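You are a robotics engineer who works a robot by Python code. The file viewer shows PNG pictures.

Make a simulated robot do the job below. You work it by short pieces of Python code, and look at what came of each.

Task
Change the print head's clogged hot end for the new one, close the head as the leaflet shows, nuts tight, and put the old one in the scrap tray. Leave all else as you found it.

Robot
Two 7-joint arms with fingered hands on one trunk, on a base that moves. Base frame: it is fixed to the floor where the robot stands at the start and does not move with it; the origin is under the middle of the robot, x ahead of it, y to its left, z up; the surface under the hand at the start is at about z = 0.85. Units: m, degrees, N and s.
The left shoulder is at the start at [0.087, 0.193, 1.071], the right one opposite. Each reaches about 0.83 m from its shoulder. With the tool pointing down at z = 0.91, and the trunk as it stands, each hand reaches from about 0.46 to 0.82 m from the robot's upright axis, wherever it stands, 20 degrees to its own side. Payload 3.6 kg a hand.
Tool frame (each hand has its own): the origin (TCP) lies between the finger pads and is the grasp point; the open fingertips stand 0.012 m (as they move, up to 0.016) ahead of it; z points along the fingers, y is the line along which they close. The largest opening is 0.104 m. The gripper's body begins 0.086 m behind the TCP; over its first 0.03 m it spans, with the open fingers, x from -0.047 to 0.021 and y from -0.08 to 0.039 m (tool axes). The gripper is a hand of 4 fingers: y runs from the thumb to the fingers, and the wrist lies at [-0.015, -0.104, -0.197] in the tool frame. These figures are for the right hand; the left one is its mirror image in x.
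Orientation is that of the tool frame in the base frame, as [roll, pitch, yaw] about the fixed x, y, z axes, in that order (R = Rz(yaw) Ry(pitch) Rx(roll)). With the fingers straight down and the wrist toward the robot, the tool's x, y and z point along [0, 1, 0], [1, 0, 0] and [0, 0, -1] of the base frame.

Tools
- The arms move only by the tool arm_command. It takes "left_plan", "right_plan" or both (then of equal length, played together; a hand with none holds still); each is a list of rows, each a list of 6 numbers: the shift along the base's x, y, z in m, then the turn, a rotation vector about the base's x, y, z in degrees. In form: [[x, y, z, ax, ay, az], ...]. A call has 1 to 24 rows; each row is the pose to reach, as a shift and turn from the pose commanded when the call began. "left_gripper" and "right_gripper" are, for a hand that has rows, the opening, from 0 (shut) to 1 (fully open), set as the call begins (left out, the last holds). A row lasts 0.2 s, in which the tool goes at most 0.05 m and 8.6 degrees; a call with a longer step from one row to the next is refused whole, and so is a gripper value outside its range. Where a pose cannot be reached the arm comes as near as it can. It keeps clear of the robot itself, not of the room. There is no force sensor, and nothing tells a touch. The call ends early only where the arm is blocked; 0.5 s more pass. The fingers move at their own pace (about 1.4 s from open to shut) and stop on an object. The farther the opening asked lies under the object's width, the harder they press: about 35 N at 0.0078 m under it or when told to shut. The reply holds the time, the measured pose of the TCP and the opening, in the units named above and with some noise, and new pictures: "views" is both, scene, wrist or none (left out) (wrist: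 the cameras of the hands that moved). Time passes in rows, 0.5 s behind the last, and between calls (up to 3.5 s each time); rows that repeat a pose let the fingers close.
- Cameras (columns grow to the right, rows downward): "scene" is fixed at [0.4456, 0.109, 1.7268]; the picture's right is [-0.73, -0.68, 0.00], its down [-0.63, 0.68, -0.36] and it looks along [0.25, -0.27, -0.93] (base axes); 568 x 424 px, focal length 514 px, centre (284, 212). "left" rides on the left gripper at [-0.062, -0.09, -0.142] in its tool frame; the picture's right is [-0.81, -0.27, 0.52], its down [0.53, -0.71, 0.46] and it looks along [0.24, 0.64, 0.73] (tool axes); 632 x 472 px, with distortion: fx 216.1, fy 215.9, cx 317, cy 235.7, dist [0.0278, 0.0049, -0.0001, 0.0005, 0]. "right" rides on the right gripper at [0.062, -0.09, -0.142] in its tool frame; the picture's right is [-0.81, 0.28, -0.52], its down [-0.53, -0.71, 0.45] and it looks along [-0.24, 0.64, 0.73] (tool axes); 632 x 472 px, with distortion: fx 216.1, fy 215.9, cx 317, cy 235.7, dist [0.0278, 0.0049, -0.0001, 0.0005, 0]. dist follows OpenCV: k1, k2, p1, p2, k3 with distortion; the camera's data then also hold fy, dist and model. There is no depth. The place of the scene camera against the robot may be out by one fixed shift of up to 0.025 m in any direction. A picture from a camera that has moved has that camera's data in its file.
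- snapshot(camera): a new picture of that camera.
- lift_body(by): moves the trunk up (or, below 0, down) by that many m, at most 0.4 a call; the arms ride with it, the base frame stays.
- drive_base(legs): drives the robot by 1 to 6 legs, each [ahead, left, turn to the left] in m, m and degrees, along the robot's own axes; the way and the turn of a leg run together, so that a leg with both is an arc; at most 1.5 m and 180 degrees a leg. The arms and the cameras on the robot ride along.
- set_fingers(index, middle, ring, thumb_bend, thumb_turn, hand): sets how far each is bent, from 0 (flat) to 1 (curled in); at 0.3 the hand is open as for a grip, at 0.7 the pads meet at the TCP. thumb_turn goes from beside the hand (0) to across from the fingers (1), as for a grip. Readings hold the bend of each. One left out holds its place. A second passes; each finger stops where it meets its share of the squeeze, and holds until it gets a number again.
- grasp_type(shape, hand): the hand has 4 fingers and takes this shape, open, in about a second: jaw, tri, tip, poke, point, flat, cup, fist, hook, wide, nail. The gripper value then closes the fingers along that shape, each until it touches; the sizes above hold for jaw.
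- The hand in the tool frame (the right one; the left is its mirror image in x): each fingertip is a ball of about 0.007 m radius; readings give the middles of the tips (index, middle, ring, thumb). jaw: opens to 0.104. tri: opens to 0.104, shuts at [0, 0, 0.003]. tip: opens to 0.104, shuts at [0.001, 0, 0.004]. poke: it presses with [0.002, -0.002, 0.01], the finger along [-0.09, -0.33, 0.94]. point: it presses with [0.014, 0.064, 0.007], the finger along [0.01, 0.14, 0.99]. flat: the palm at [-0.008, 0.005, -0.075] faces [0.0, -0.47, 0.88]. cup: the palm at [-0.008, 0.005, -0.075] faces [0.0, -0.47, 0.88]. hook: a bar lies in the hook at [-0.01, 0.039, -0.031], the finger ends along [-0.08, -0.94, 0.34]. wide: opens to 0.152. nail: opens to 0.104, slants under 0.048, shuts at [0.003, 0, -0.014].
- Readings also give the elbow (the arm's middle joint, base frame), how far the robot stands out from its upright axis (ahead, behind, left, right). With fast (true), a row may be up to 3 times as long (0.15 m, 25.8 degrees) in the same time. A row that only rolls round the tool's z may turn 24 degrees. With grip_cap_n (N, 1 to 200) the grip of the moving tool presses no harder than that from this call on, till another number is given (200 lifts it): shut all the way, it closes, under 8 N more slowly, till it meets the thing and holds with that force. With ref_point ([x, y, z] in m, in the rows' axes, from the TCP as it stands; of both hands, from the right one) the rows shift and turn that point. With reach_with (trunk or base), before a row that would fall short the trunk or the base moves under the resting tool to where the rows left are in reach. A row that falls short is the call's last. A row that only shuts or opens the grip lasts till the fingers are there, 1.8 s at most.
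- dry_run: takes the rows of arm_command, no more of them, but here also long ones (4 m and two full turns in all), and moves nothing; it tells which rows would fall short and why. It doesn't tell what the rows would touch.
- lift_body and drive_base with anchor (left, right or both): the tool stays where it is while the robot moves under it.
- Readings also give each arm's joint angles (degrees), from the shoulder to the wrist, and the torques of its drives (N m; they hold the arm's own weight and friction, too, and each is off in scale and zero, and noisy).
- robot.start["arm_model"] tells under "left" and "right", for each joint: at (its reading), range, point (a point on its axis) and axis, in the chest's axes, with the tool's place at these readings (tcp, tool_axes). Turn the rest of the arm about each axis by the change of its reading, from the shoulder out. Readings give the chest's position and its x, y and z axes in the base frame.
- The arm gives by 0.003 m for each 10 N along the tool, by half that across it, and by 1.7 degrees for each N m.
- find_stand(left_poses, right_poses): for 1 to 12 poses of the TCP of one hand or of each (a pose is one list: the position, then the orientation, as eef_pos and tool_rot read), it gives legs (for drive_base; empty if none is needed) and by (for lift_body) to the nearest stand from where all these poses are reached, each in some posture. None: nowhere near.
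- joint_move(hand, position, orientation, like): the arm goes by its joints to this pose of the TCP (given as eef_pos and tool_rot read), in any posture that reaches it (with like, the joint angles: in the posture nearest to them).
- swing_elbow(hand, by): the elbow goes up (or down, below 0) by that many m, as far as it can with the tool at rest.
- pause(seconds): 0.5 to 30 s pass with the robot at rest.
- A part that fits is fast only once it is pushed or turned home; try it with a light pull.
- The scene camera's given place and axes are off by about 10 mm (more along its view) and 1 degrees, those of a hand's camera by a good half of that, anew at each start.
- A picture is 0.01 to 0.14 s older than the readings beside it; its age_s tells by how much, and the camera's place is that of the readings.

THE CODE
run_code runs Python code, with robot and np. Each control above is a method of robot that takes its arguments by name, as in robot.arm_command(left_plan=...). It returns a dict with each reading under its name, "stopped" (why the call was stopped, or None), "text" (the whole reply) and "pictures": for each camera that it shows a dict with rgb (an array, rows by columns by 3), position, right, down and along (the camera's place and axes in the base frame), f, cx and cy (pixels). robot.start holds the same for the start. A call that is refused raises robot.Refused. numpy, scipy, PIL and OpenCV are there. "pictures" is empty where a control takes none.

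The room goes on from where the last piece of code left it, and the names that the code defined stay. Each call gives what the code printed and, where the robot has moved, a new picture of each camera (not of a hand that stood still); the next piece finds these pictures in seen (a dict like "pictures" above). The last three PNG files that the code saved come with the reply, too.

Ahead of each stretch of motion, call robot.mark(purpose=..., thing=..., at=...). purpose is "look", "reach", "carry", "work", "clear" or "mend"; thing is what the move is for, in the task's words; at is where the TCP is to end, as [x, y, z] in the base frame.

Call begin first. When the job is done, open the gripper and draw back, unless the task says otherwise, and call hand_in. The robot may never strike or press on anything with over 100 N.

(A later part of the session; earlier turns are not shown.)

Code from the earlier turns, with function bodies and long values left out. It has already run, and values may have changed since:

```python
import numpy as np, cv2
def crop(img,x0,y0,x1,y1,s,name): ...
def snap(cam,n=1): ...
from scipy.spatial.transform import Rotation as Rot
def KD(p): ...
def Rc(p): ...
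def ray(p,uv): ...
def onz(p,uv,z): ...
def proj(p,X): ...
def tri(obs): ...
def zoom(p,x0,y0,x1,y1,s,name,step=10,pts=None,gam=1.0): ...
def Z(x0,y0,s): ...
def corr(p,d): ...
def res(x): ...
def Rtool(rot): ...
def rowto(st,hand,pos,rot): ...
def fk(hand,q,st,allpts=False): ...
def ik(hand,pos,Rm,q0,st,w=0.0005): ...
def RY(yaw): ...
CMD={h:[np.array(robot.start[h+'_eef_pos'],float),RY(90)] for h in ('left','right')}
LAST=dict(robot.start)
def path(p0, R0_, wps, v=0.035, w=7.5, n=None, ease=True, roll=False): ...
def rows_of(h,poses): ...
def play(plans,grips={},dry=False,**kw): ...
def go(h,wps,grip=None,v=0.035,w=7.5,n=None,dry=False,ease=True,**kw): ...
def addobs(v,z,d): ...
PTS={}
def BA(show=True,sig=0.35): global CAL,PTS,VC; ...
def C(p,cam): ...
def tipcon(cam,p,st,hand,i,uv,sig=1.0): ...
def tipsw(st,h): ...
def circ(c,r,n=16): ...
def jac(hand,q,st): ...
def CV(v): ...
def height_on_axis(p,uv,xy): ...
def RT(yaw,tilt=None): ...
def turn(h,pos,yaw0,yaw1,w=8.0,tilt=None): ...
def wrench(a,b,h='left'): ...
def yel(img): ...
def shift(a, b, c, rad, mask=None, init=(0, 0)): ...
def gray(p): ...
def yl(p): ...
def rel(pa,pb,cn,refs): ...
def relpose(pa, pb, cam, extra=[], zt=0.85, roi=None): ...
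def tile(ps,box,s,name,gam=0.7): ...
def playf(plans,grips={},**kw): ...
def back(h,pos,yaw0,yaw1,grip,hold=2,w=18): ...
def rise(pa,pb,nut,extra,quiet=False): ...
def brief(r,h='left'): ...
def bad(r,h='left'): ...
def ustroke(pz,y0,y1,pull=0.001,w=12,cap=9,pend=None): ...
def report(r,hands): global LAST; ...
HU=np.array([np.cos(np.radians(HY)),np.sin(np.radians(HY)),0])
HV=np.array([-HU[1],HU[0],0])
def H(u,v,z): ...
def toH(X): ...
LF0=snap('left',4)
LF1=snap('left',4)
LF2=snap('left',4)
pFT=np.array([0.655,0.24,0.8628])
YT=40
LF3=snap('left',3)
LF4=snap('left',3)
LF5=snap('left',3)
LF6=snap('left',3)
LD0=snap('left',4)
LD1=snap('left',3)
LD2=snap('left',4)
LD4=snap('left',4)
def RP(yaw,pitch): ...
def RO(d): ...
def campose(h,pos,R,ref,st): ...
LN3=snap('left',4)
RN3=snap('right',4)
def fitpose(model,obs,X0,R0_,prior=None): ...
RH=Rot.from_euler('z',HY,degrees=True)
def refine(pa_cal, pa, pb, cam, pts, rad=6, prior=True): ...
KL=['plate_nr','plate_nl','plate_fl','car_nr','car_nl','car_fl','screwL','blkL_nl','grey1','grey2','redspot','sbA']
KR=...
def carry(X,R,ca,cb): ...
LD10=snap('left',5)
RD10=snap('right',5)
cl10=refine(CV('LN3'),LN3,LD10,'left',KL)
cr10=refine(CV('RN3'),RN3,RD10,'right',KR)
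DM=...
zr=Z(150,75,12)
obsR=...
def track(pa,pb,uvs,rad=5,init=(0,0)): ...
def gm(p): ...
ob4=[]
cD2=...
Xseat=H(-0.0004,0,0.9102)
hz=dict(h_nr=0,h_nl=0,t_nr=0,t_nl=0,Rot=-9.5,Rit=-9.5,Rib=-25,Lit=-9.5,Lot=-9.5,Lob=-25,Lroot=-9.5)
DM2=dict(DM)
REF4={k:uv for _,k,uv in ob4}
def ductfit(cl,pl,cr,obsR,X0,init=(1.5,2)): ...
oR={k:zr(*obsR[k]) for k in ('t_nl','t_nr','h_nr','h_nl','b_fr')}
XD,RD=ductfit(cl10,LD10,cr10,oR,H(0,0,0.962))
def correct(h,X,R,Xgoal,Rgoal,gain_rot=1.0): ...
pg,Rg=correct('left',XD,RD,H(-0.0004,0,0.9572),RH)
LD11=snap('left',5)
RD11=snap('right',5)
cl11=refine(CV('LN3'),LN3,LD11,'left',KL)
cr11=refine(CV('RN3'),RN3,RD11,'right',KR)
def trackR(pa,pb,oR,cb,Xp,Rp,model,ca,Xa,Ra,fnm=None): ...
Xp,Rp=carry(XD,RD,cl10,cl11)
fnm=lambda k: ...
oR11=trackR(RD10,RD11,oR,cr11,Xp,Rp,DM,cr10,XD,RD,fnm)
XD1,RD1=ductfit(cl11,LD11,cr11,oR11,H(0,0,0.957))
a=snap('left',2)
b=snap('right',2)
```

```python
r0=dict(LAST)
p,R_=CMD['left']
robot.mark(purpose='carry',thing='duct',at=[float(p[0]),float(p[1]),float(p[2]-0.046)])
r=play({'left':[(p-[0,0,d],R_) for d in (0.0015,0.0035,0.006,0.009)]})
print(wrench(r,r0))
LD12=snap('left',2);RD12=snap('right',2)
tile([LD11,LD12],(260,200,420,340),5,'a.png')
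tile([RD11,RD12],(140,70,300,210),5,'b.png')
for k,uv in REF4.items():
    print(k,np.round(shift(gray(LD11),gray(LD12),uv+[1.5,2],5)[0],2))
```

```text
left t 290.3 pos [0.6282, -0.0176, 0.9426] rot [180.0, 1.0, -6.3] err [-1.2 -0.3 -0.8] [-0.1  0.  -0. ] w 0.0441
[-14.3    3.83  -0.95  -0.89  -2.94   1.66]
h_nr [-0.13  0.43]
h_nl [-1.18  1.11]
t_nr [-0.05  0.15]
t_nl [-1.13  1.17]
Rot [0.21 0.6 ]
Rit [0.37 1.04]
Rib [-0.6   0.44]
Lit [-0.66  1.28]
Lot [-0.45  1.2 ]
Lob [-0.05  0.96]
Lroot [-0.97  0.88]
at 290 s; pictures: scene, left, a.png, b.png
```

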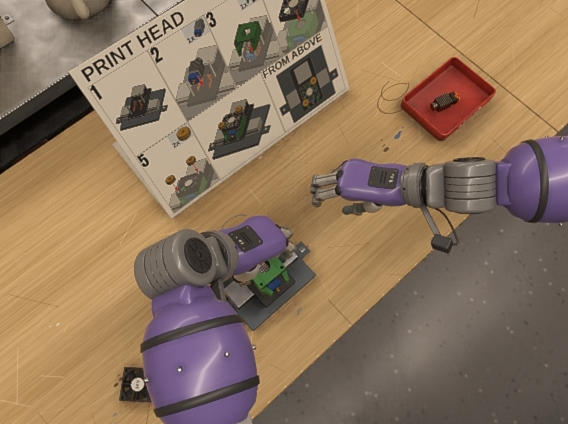

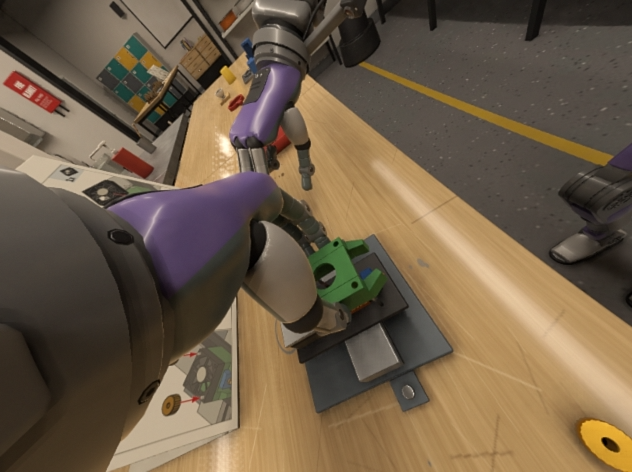

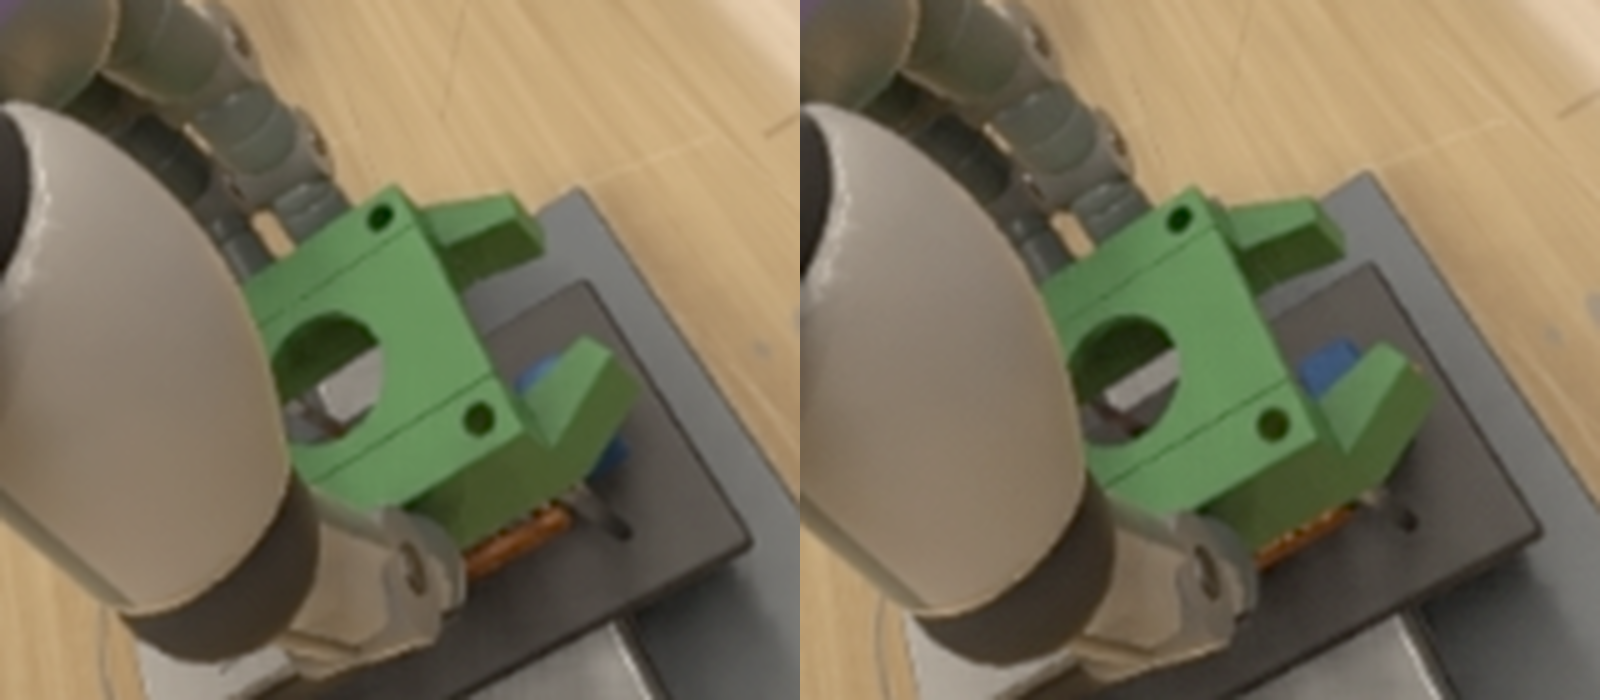

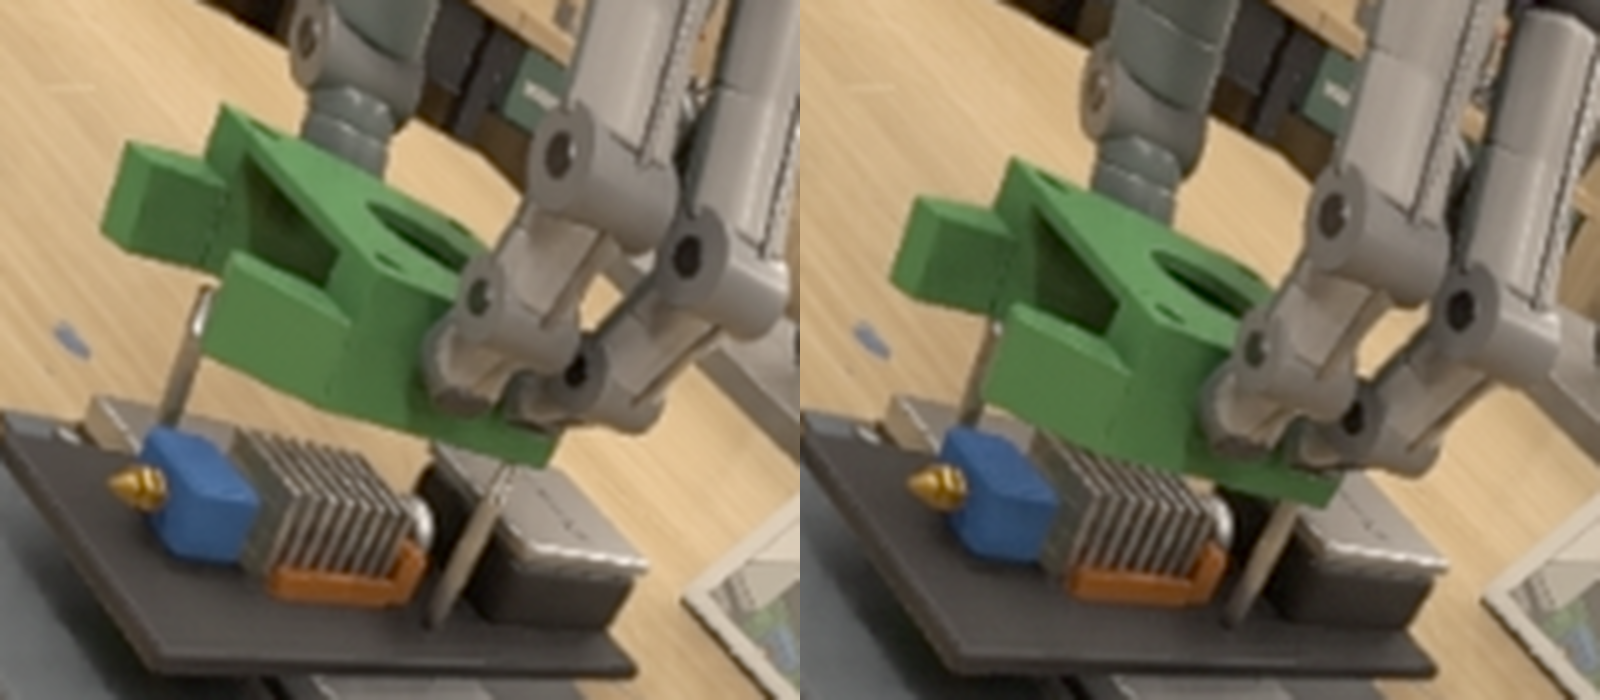

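```python
cl12=refine(CV('LN3'),LN3,LD12,'left',KL);cr12=refine(CV('RN3'),RN3,RD12,'right',KR)
Xp,Rp=carry(XD1,RD1,cl11,cl12)
print('rigid carry',toH(Xp),np.round((RH.inv()*Rp).as_rotvec(degrees=True),1))
print(oR11, DM2)
oR12=trackR(RD11,RD12,oR11,cr12,Xp,Rp,DM2,cr11,XD1,RD1,lambda k:gm)
print(oR12)
zoom(RD12,150,85,270,185,9,'b.png',step=10,gam=0.7,pts=[proj(cr12,Xp+Rp.apply(np.array(DM2[k])/1000))[0] for k in oR11])
zoom(RD11,150,85,270,185,9,'a.png',step=10,gam=0.7,pts=[proj(cr11,XD1+RD1.apply(np.array(DM2[k])/1000))[0] for k in oR11])
XD2,RD2=ductfit(cl12,LD12,cr12,oR12,Xp,init=(1,2.7))
```

```text
left n 11 of 12 med px 0.11 [-0.87 -1.05 -1.76 -0.14 -0.1   0.07]
right n 12 of 14 med px 0.04 [-0.03 -0.33  0.06 -0.01  0.   -0.01]
rigid carry [-6.000e-01 -4.000e-01  9.468e+02] [-0.1 -0.4 -0.5]
{'t_nl': array([184.42350771,  89.68713767]), 't_nr': array([214.71983499, 123.98316919]), 'h_nr': array([217.03407712, 122.17467585]), 'h_nl': array([192.30437472,  95.70714978]), 'b_fr': array([248.62017467, 163.63412936])} {'h_nr': (-20, -20, 0), 'h_nl': (-20, 20, 0), 'h_fr': (20, -20, 0), 't_nl': (-24.7, 24.7, 0), 't_nr': (-24.7, -24.7, 0), 'Rot': (-39.7, -16.7, -9), 'Lot': (-39.7, 16.7, -9), 'Rit': (-38.5, -12.4, -9), 'Lit': (-38.5, 12.4, -9), 'Lob': (-39.7, 16.7, -28), 'Lib': (-38.5, 12.4, -28), 'Rib': (-38.5, -12.4, -28), 'Lroot': (-24.9, 24.7, -9), 'Rroot': (-24.9, -24.7, -9), 'b_fr': (24.7, -24.7, -28), 'hb_A': (-20, 20, -28), 'hb_B': (20, -20, -28), 'Lh_nr': array([-19.9041216 , -19.65952926,   0.        ]), 'Lh_nl': array([-20.07949371,  20.18799205,   0.        ]), 'Lt_nr': array([-24.35586251, -24.5465712 ,   0.        ]), 'Lt_nl': array([-25.22437557,  24.68873321,   0.        ]), 'LRot': array([-39.28813687, -16.54509557,  -9.5       ]), 'LRit': array([-38.33349248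, -12.1810243 ,  -9.5       ]), 'LRib': array([-38.26992154, -12.61843674, -25.        ]), 'LLit': array([-37.86860638,  12.46809538,  -9.5       ]), 'LLot': array([-39.83979481,  16.57654965,  -9.5       ]), 'LLob': array([-39.5751889 ,  17.65365963, -25.        ]), 'LLroot': array([-26.3667913 ,  25.15165891,  -9.5       ])}
{'t_nl': array([182.2085483 , 100.33620364]), 't_nr': array([211.41026269, 134.39066536]), 'h_nr': array([214.17708437, 132.67181368]), 'h_nl': array([190.06084512, 106.13199896]), 'b_fr': array([244.60076213, 171.49176779])}
pose in head [ 3.000e-01 -2.000e-01  9.468e+02] rot [ 0.2  0.3 -1.1] sd [0.1 0.1 0.2 0.3 0.3 0.2] res [-0.1, 0.2, 0.2, -0.4, -0.2, 0.2, 0.0, -0.4, -0.1, 0.3, -0.3, 0.7, -0.2, -0.1, -0.1, -0.1, -0.4, 0.0, 0.0, -0.1, -0.3, 0.2, -0.1, -0.6, -0.5, -0.3, 0.0, -0.1, -0.1, 0.9]
hb_A [-19.5  20.3 918.9]
hb_B [ 19.7 -20.5 918.6]
at 290 s; pictures: b.png, a.png
```

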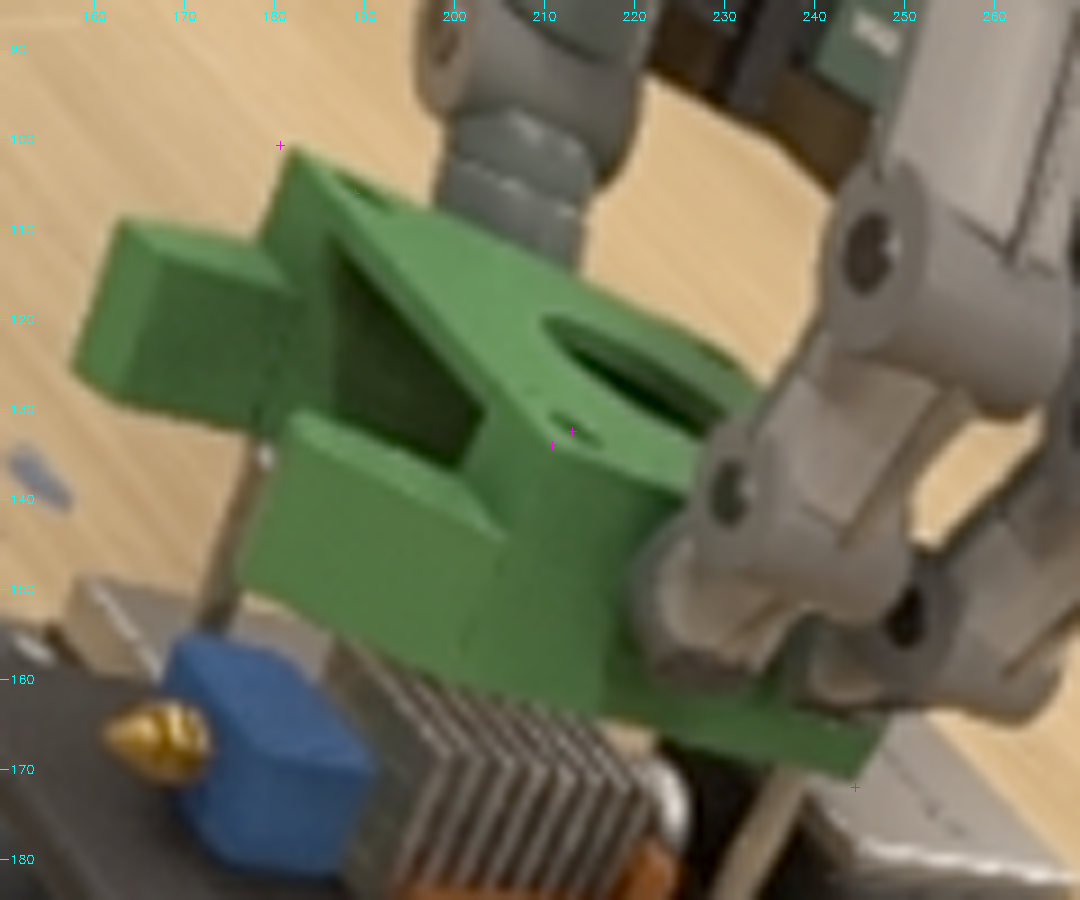

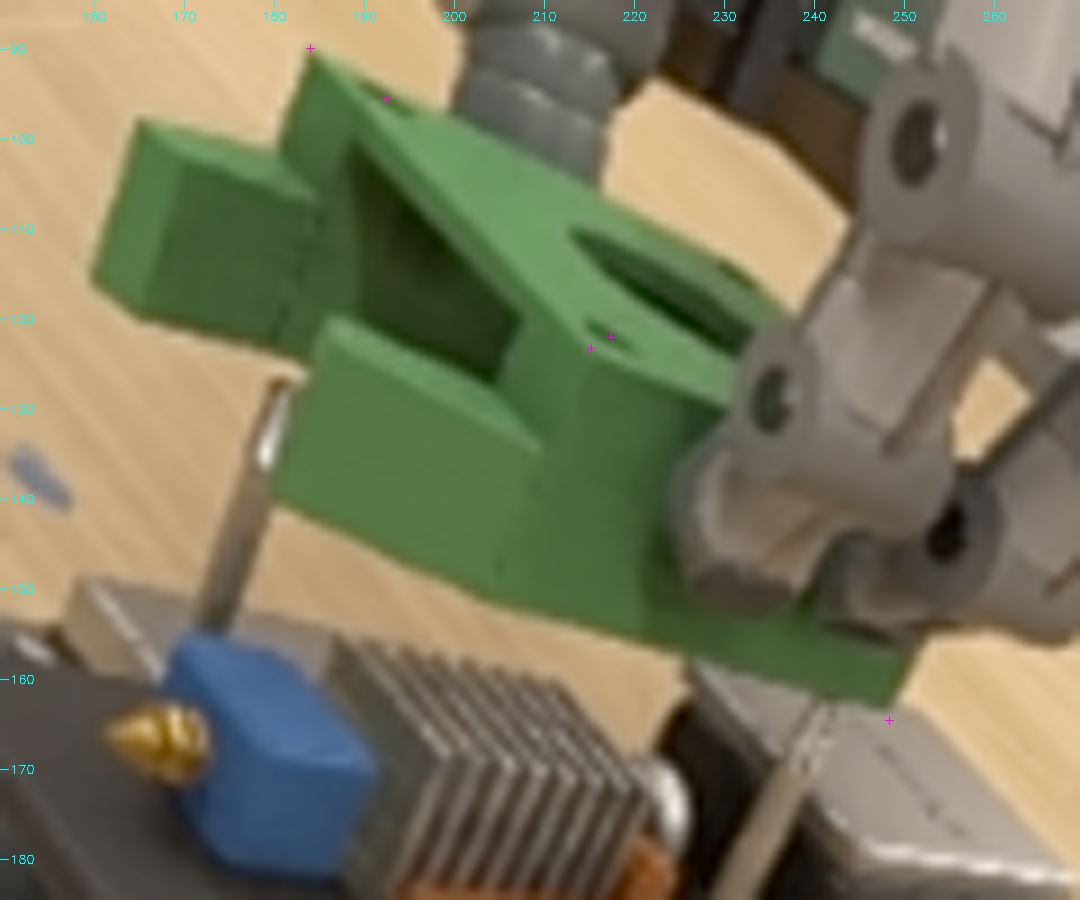

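```python
r1=dict(LAST)
p,R_=CMD['left'];p2=p+HU*0.0007+HV*0.0002;R2=Rot.from_euler('z',-0.4,degrees=True)*R_
r=play({'left':[(p2-[0,0,d],R2) for d in (0.003,0.008,0.014,0.020,0.026,0.031,0.034)]})
print(wrench(r,r1))
LD13=snap('left',2);RD13=snap('right',2)
tile([LD12,LD13],(260,200,420,340),5,'a.png')
tile([RD12,RD13],(130,80,290,220),5,'b.png')
cl13=refine(CV('LN3'),LN3,LD13,'left',KL);cr13=refine(CV('RN3'),RN3,RD13,'right',KR)
Xp,Rp=carry(XD2,RD2,cl12,cl13)
print('rigid carry',toH(Xp),np.round((RH.inv()*Rp).as_rotvec(degrees=True),1))
oR13=trackR(RD12,RD13,oR12,cr13,Xp,Rp,DM2,cr12,XD2,RD2,lambda k:gm);print(oR13)
XD3,RD3=ductfit(cl13,LD13,cr13,oR13,Xp,init=(1,2.7))
```

```text
left t 292.1 pos [0.6291, -0.018, 0.9078] rot [-179.9, 0.9, -6.7] err [-1.  -0.9 -1.6] [ 0.  -0.1 -0. ] w 0.0446
[12.89 -4.14  0.34  1.27  2.27 -1.24]
left n 8 of 12 med px 0.11 [ 0.97 -0.26 -0.32 -0.05 -0.02 -0.03]
right n 10 of 14 med px 0.04 [ 0.25 -0.24  0.01 -0.01 -0.03  0.01]
rigid carry [ 1.000e+00 -1.000e-01  9.127e+02] [ 0.2  0.4 -1.6]
{'t_nl': array([170.89889657, 135.37902642]), 'h_nl': array([176.92477841, 140.74309222]), 'b_fr': array([231.14805508, 197.57576223])}
pose in head [ 0.000e+00 -3.000e-01  9.128e+02] rot [-0.7  1.8 -0.9] sd [0.1 0.2 0.2 0.4 0.4 0.3] res [0.3, -0.3, -0.1, -0.2, 0.3, 0.2, -0.1, -0.0, -0.4, 0.4, 0.2, 0.2, -0.1, -0.1, 0.4, -0.3, -0.4, 0.4, 1.3, -0.5, -0.3, 0.1]
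hb_A [-20.5  19.6 885.2]
hb_B [ 18.8 -21.  884.5]
at 292 s; pictures: scene, left, a.png, b.png
```

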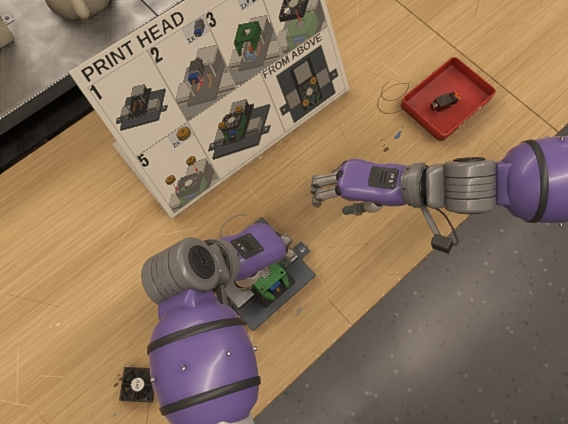

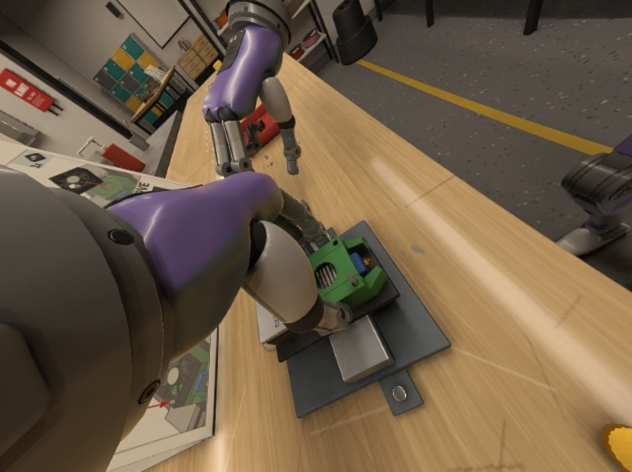

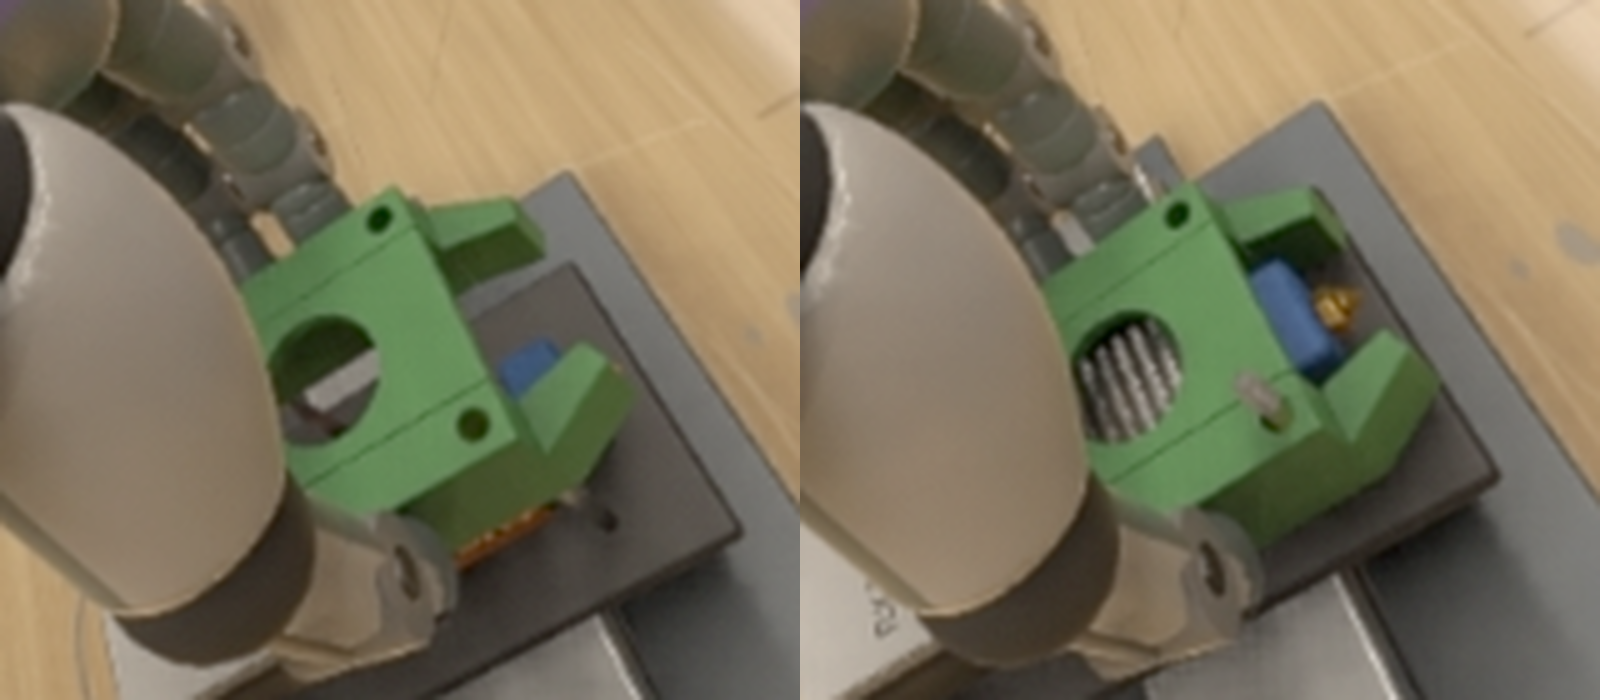

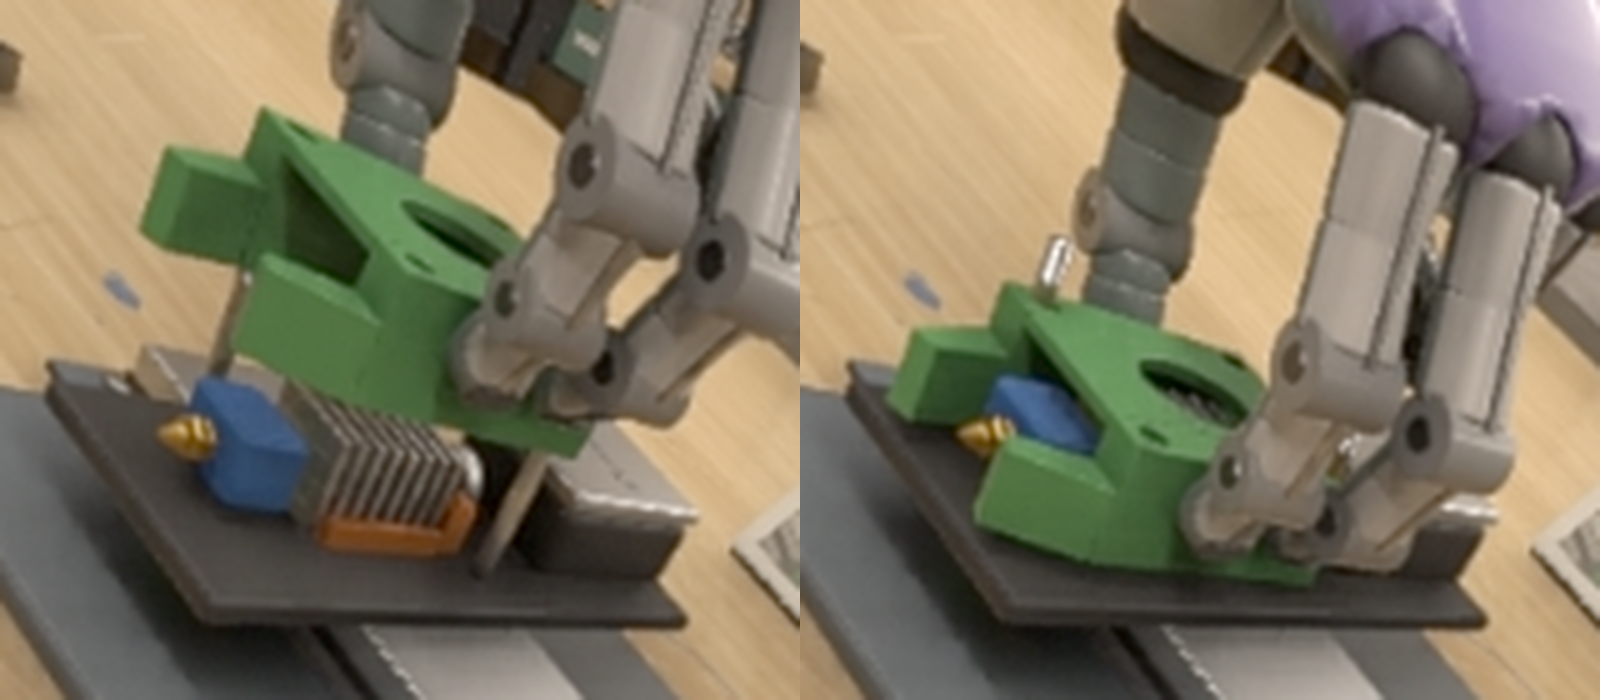

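```python
r2=dict(LAST)
p,R_=CMD['left']
r=play({'left':[(p-[0,0,d],R_) for d in (0.002,0.0036,0.0048)]})
print(wrench(r,r2))
LD14=snap('left',2);RD14=snap('right',2)
cl14=refine(CV('LN3'),LN3,LD14,'left',KL);cr14=refine(CV('RN3'),RN3,RD14,'right',KR)
Xp,Rp=H(0,0,0.9102),RH
oR14=trackR(RD13,RD14,oR13,cr14,Xp,Rp,DM2,cr13,XD3,RD3,lambda k:gm);print(oR14)
XD4,RD4_=ductfit(cl14,LD14,cr14,oR14,Xp,init=(1,1.5))
tile([RD13,RD14],(130,100,290,220),5,'b.png')
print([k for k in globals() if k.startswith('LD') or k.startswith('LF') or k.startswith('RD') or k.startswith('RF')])
tile([LD0,LD1,LD14],(260,200,420,340),4,'a.png')
```

```text
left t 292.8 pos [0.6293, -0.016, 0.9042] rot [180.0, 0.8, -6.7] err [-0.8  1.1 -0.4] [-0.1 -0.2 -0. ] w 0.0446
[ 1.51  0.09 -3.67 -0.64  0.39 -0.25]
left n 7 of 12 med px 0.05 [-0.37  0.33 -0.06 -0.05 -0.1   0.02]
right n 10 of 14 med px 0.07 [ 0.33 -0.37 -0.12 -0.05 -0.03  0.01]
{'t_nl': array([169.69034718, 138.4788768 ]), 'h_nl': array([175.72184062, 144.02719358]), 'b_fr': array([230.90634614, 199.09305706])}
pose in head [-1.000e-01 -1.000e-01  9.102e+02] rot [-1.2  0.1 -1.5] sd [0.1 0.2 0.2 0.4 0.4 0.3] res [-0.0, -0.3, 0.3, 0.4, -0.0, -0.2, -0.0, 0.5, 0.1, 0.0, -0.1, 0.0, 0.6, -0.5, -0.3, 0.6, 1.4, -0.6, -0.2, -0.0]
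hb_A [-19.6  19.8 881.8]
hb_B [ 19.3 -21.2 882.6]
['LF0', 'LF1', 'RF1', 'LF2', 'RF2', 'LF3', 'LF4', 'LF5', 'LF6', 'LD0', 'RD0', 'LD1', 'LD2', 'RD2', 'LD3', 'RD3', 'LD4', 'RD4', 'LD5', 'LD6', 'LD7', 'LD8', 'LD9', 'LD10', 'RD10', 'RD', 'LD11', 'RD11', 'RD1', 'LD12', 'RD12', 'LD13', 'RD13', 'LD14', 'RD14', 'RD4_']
at 293 s; pictures: scene, left, b.png, a.png
```

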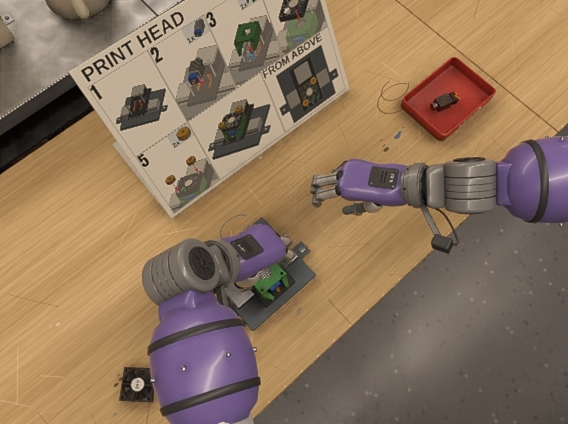

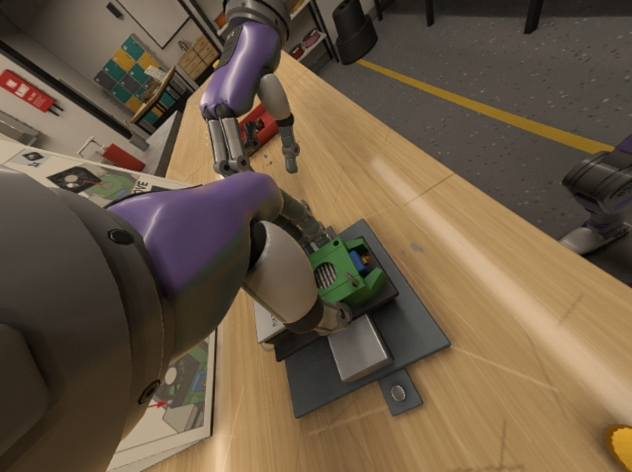

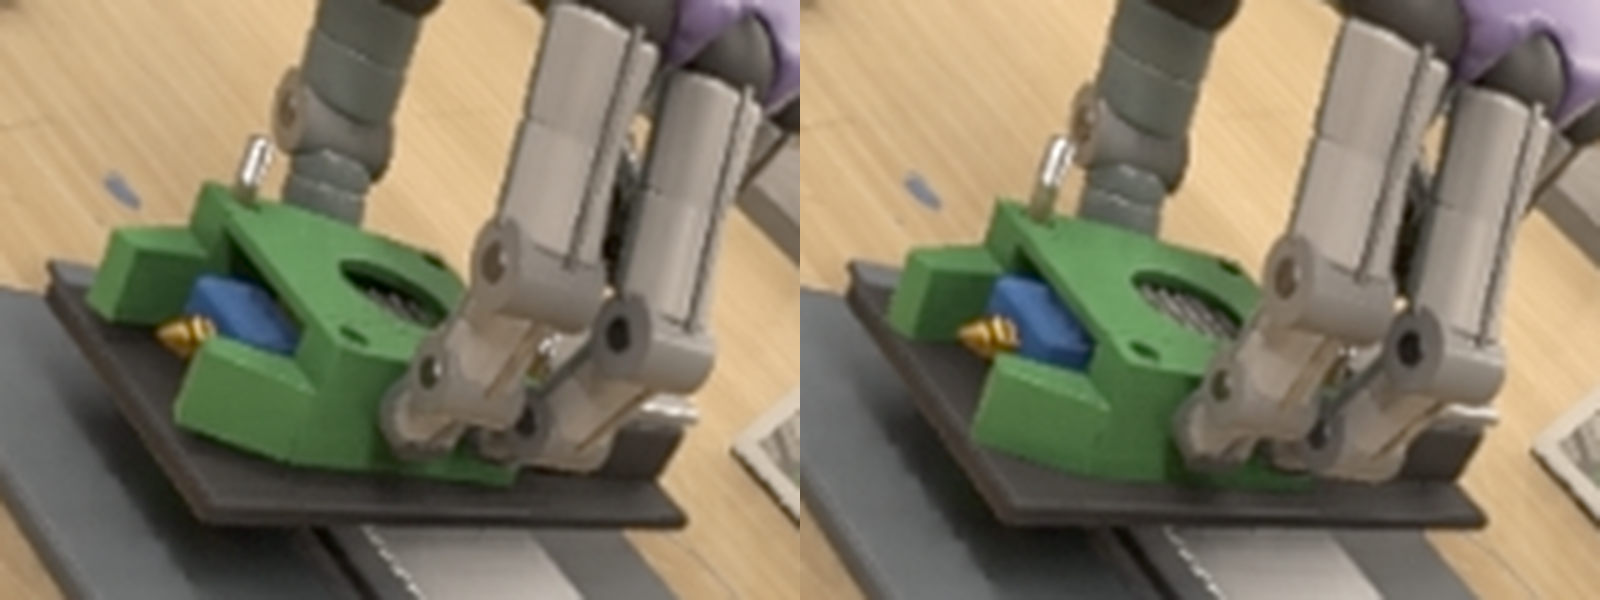

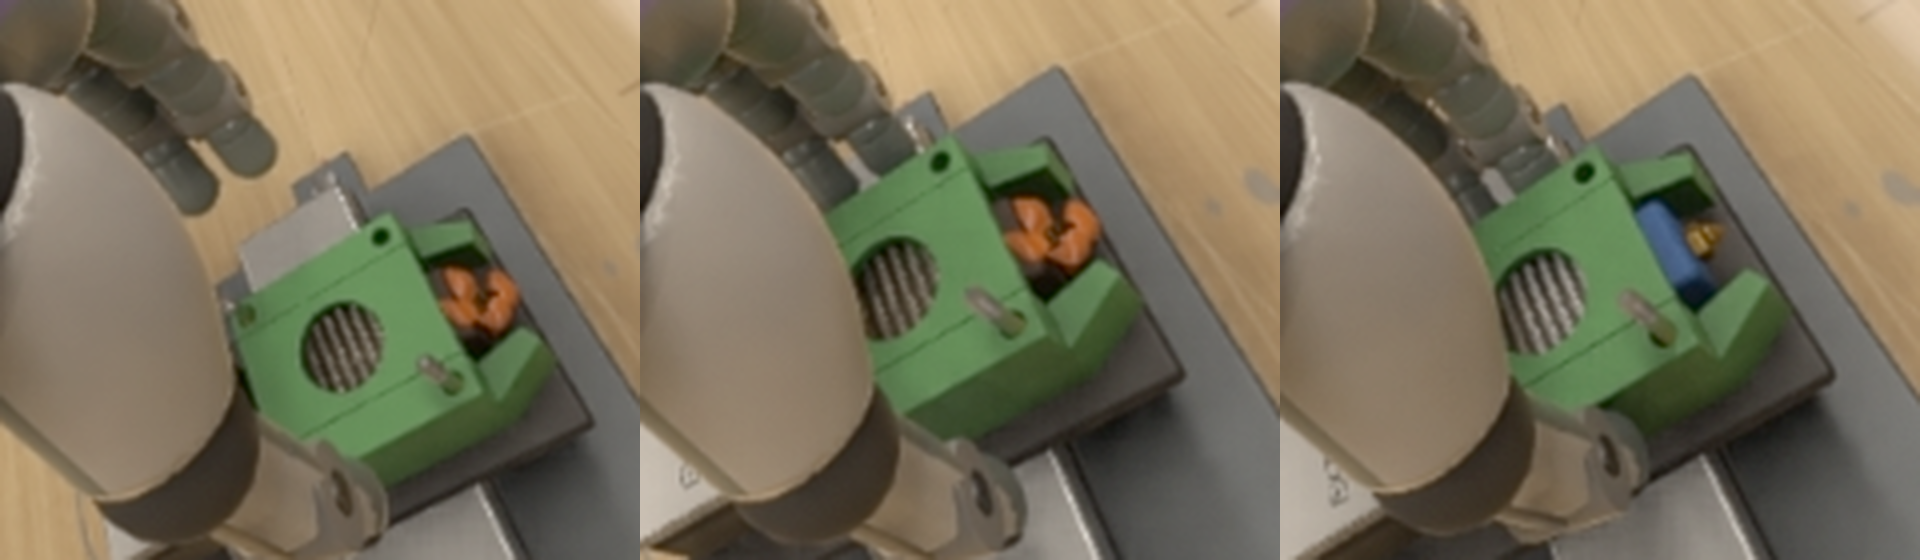

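```python
p,R_=CMD['left']
robot.mark(purpose='clear',thing='duct',at=[float(p[0]),float(p[1]),0.957])
r=play({'left':[(p+[0,0,0.001],R_),(p+[0,0,0.0015],R_),(p+[0,0,0.002],R_),(p+[0,0,0.012],R_),(p+[0,0,0.034],R_),(np.r_[p[:2],0.957],R_)]},{'left':0.63})
LD15=snap('left',2);RD15=snap('right',3)
pFT=np.array(pFT)
robot.mark(purpose='reach',thing='fan',at=pFT.tolist())
r=go('left',[(np.array([0.64,0.10,0.958]),RY(16)),(pFT+[-0.002,-0.02,0.06],RY(YT-4)),(pFT+[0,0,0.028],RY(YT))],v=0.04)
LF7=snap('left',2)
tile([LF6,LF7],(240,190,420,350),4,'a.png')
tile([LD0,LD15],(260,200,420,360),5,'c.png')
zoom(RD15,130,100,290,220,7,'b.png',gam=0.7)
```

```text
left t 294.4 pos [0.6299, -0.0168, 0.9564] rot [180.0, 0.9, -6.7] err [-0.2  0.3 -0.6] [-0.1 -0.1 -0. ] w 0.0649
left t 296.7 pos [0.6548, 0.2391, 0.8889] rot [179.7, 0.3, 40.0] err [-0.2 -0.9 -1.9] [-0.4  0.   0. ] w 0.065
at 297 s; pictures: scene, left, a.png, c.png, b.png
```

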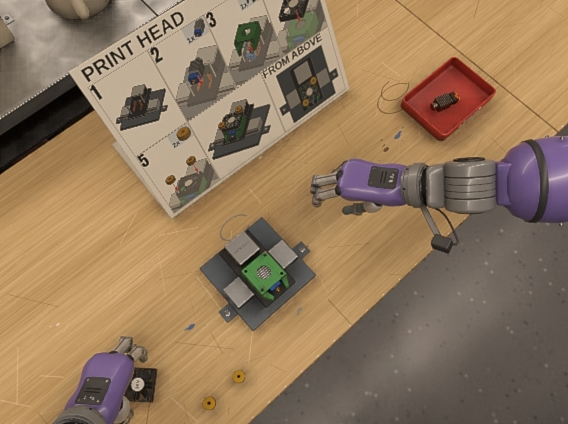

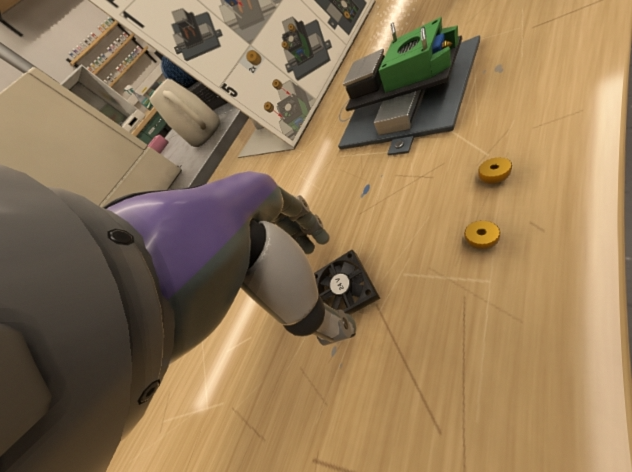

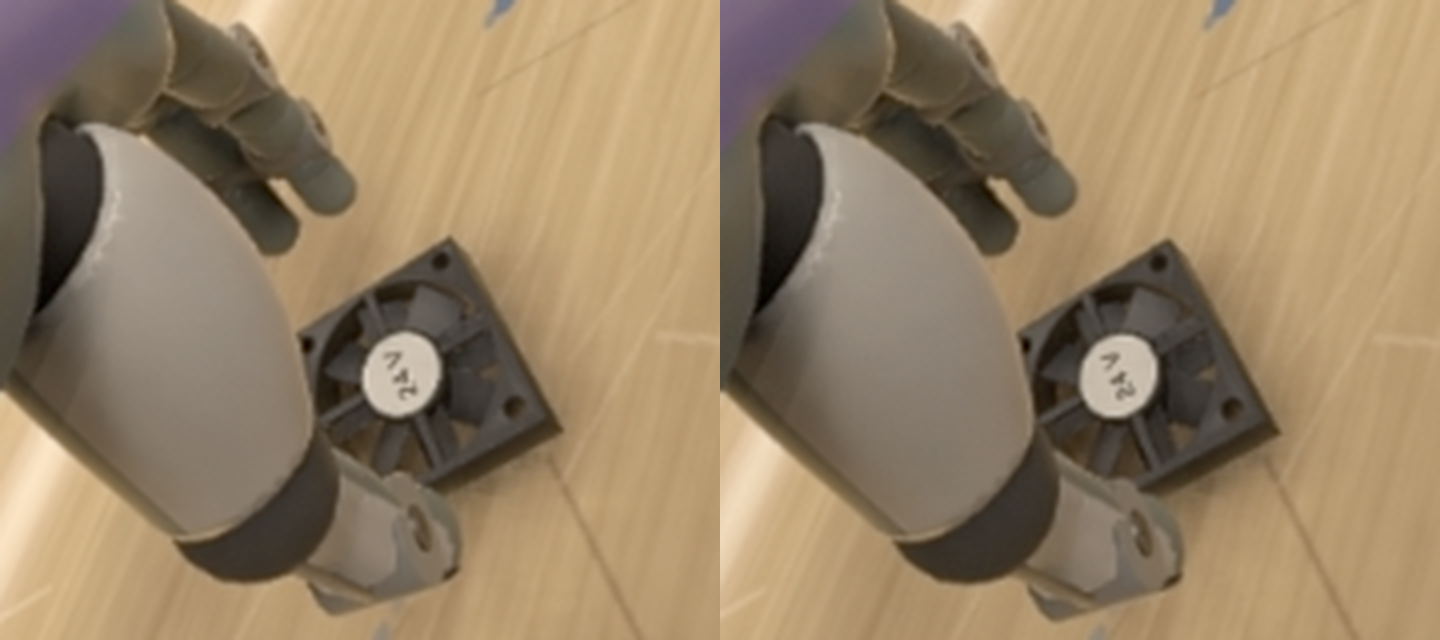

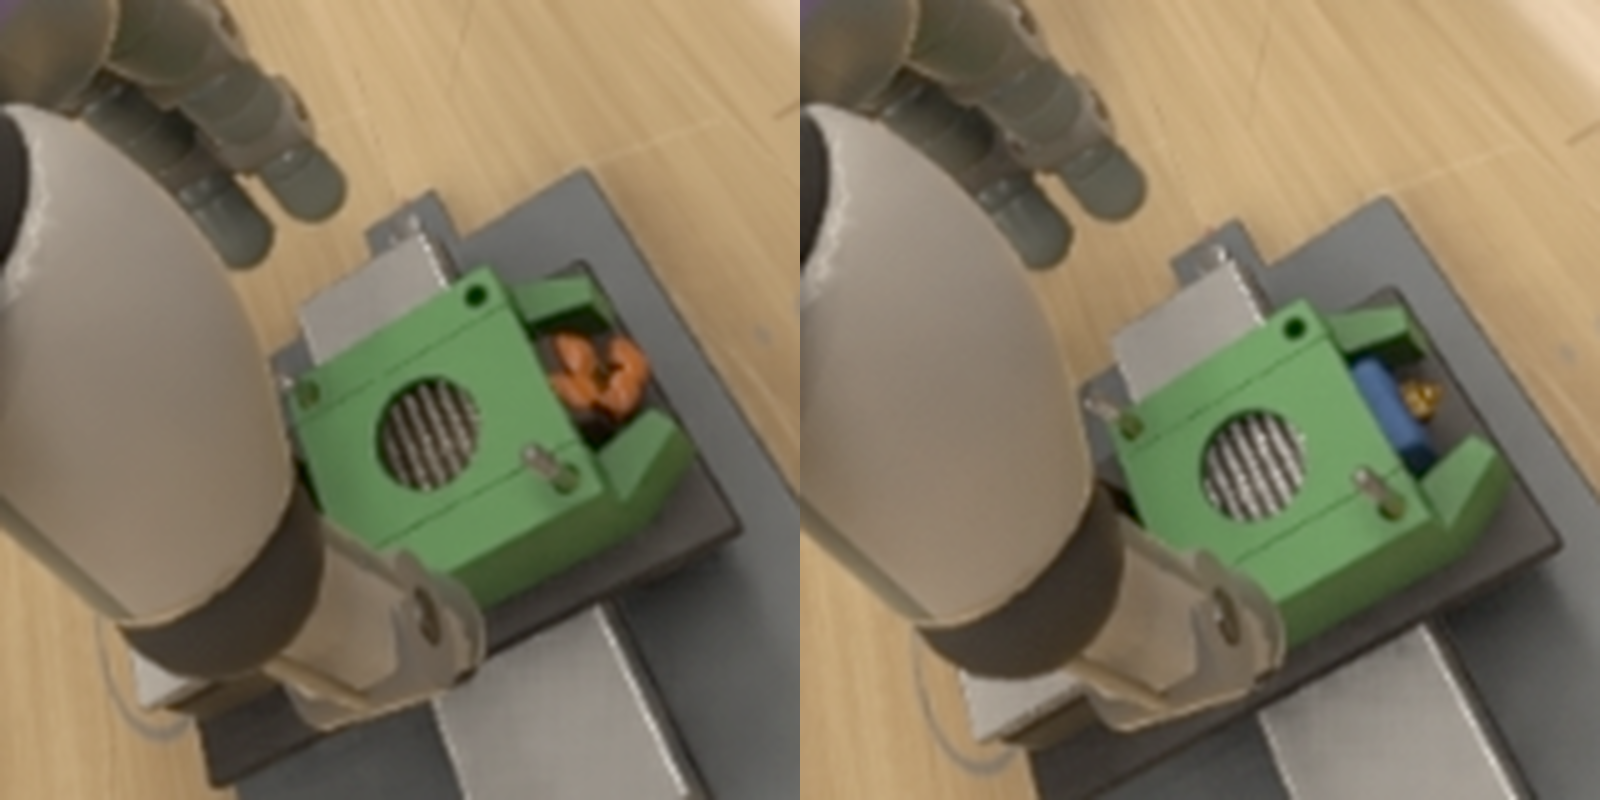

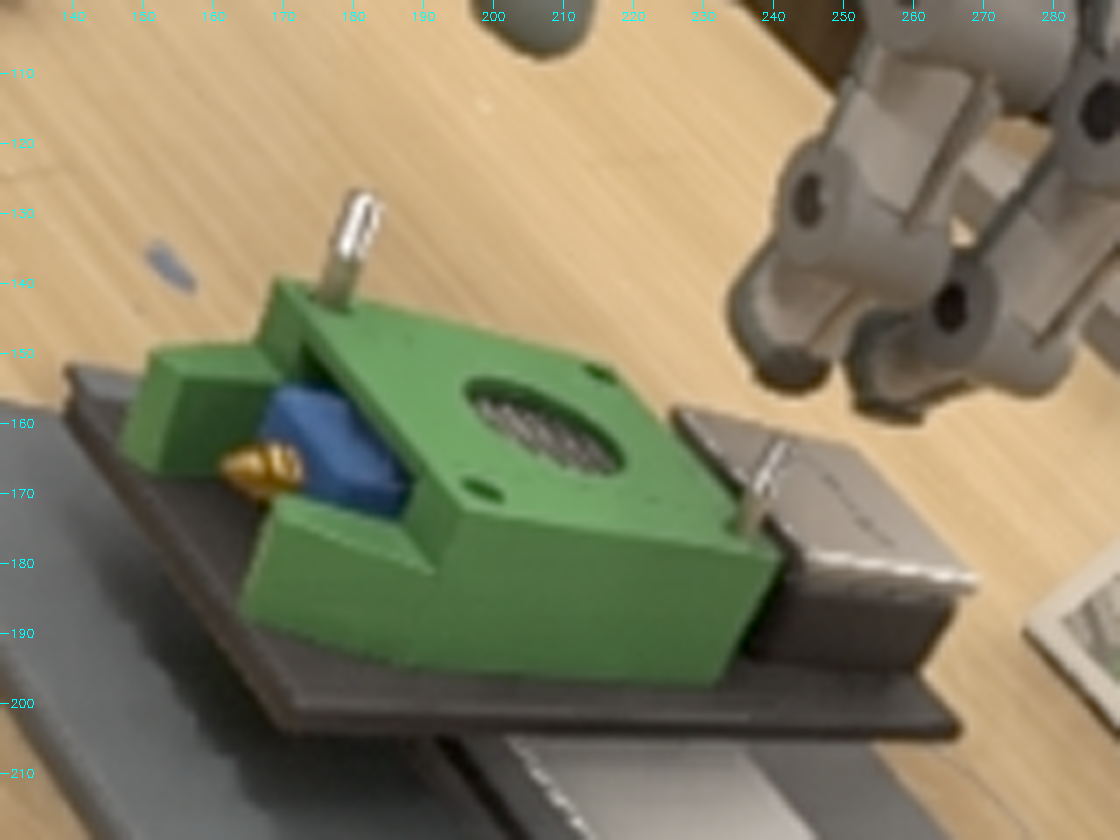

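```python
tile([LF0,LF1,LF2,LF3,LF4,LF5],(270,210,400,330),5,'a.png')
for k,p in zip('012345',[LF0,LF1,LF2,LF3,LF4,LF5]): print(k,np.round(p['position'],4))
print({k:np.round(toH(v),1).tolist() for k,v in PTS.items()})
```

```text
0 [0.5727 0.0823 1.0622]
1 [0.5736 0.0814 1.0626]
2 [0.5732 0.0818 1.0864]
3 [0.5481 0.2707 1.0167]
4 [0.549  0.2711 1.0035]
5 [0.5491 0.2709 1.0034]
{'blkL_nl': [-9.3, 64.1, 876.9], 'blkR_fr': [29.1, -64.0, 876.4], 'blkR_nr': [-9.2, -64.4, 876.4], 'car_nl': [-39.6, 31.2, 882.6], 'car_nr': [-39.5, -31.1, 882.2], 'ext_fl': [74.2, 19.7, 908.8], 'ext_fr': [74.4, -20.4, 907.9], 'hole_fl': [19.9, 19.9, 922.1], 'hole_nr': [-20.4, -20.0, 922.1], 'hub': [-0.4, -0.1, 921.9], 'nutA': [-19.9, 20.1, 934.6], 'nutB': [19.9, -20.1, 934.6], 'plate_fl': [88.7, 68.9, 856.8], 'plate_fr': [88.6, -69.7, 856.5], 'plate_nl': [-49.5, 69.5, 856.4], 'plate_nr': [-49.9, -69.0, 856.4], 'redspot': [-32.5, -324.7, 850.3], 'screwL': [0.4, 82.0, 856.2], 'screwR': [-0.6, -82.1, 856.2], 'blue': [23.6, 140.4, 850.4], 'fan_fl': [24.5, 24.5, 921.4], 'fan_nr': [-25.0, -24.6, 922.0], 'grey1': [-74.7, -8.6, 849.7], 'grey2': [-62.6, -11.2, 850.4], 'ext_nl': [34.9, 20.2, 906.6], 'ext_nr': [34.7, -20.4, 907.6], 'hs_fl': [10.3, 10.0, 905.7], 'hs_fr': [12.4, -10.9, 904.9], 'hs_nl': [-13.5, 11.2, 904.6], 'hs_nr': [-13.2, -10.3, 905.7], 'postL': [15.2, 9.4, 898.2], 'postR': [15.1, -9.5, 897.8], 'railL': [-12.4, 13.1, 890.1], 'railLf': [11.7, 12.8, 890.1], 'sbA': [-20.3, 20.2, 884.2], 'stA': [-20.5, 20.0, 926.2], 'stB': [19.6, -20.2, 926.2], 'car_fl': [79.5, 31.0, 880.6], 'car_fr': [78.0, -31.5, 883.1], 'n_nl': [-14.7, 9.9, 956.1], 'n_tip': [-39.3, -1.2, 944.4], 'railR': [-12.0, -13.4, 889.7], 'sbB': [19.8, -20.2, 884.5]}
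at 297 s; pictures: a.png
```

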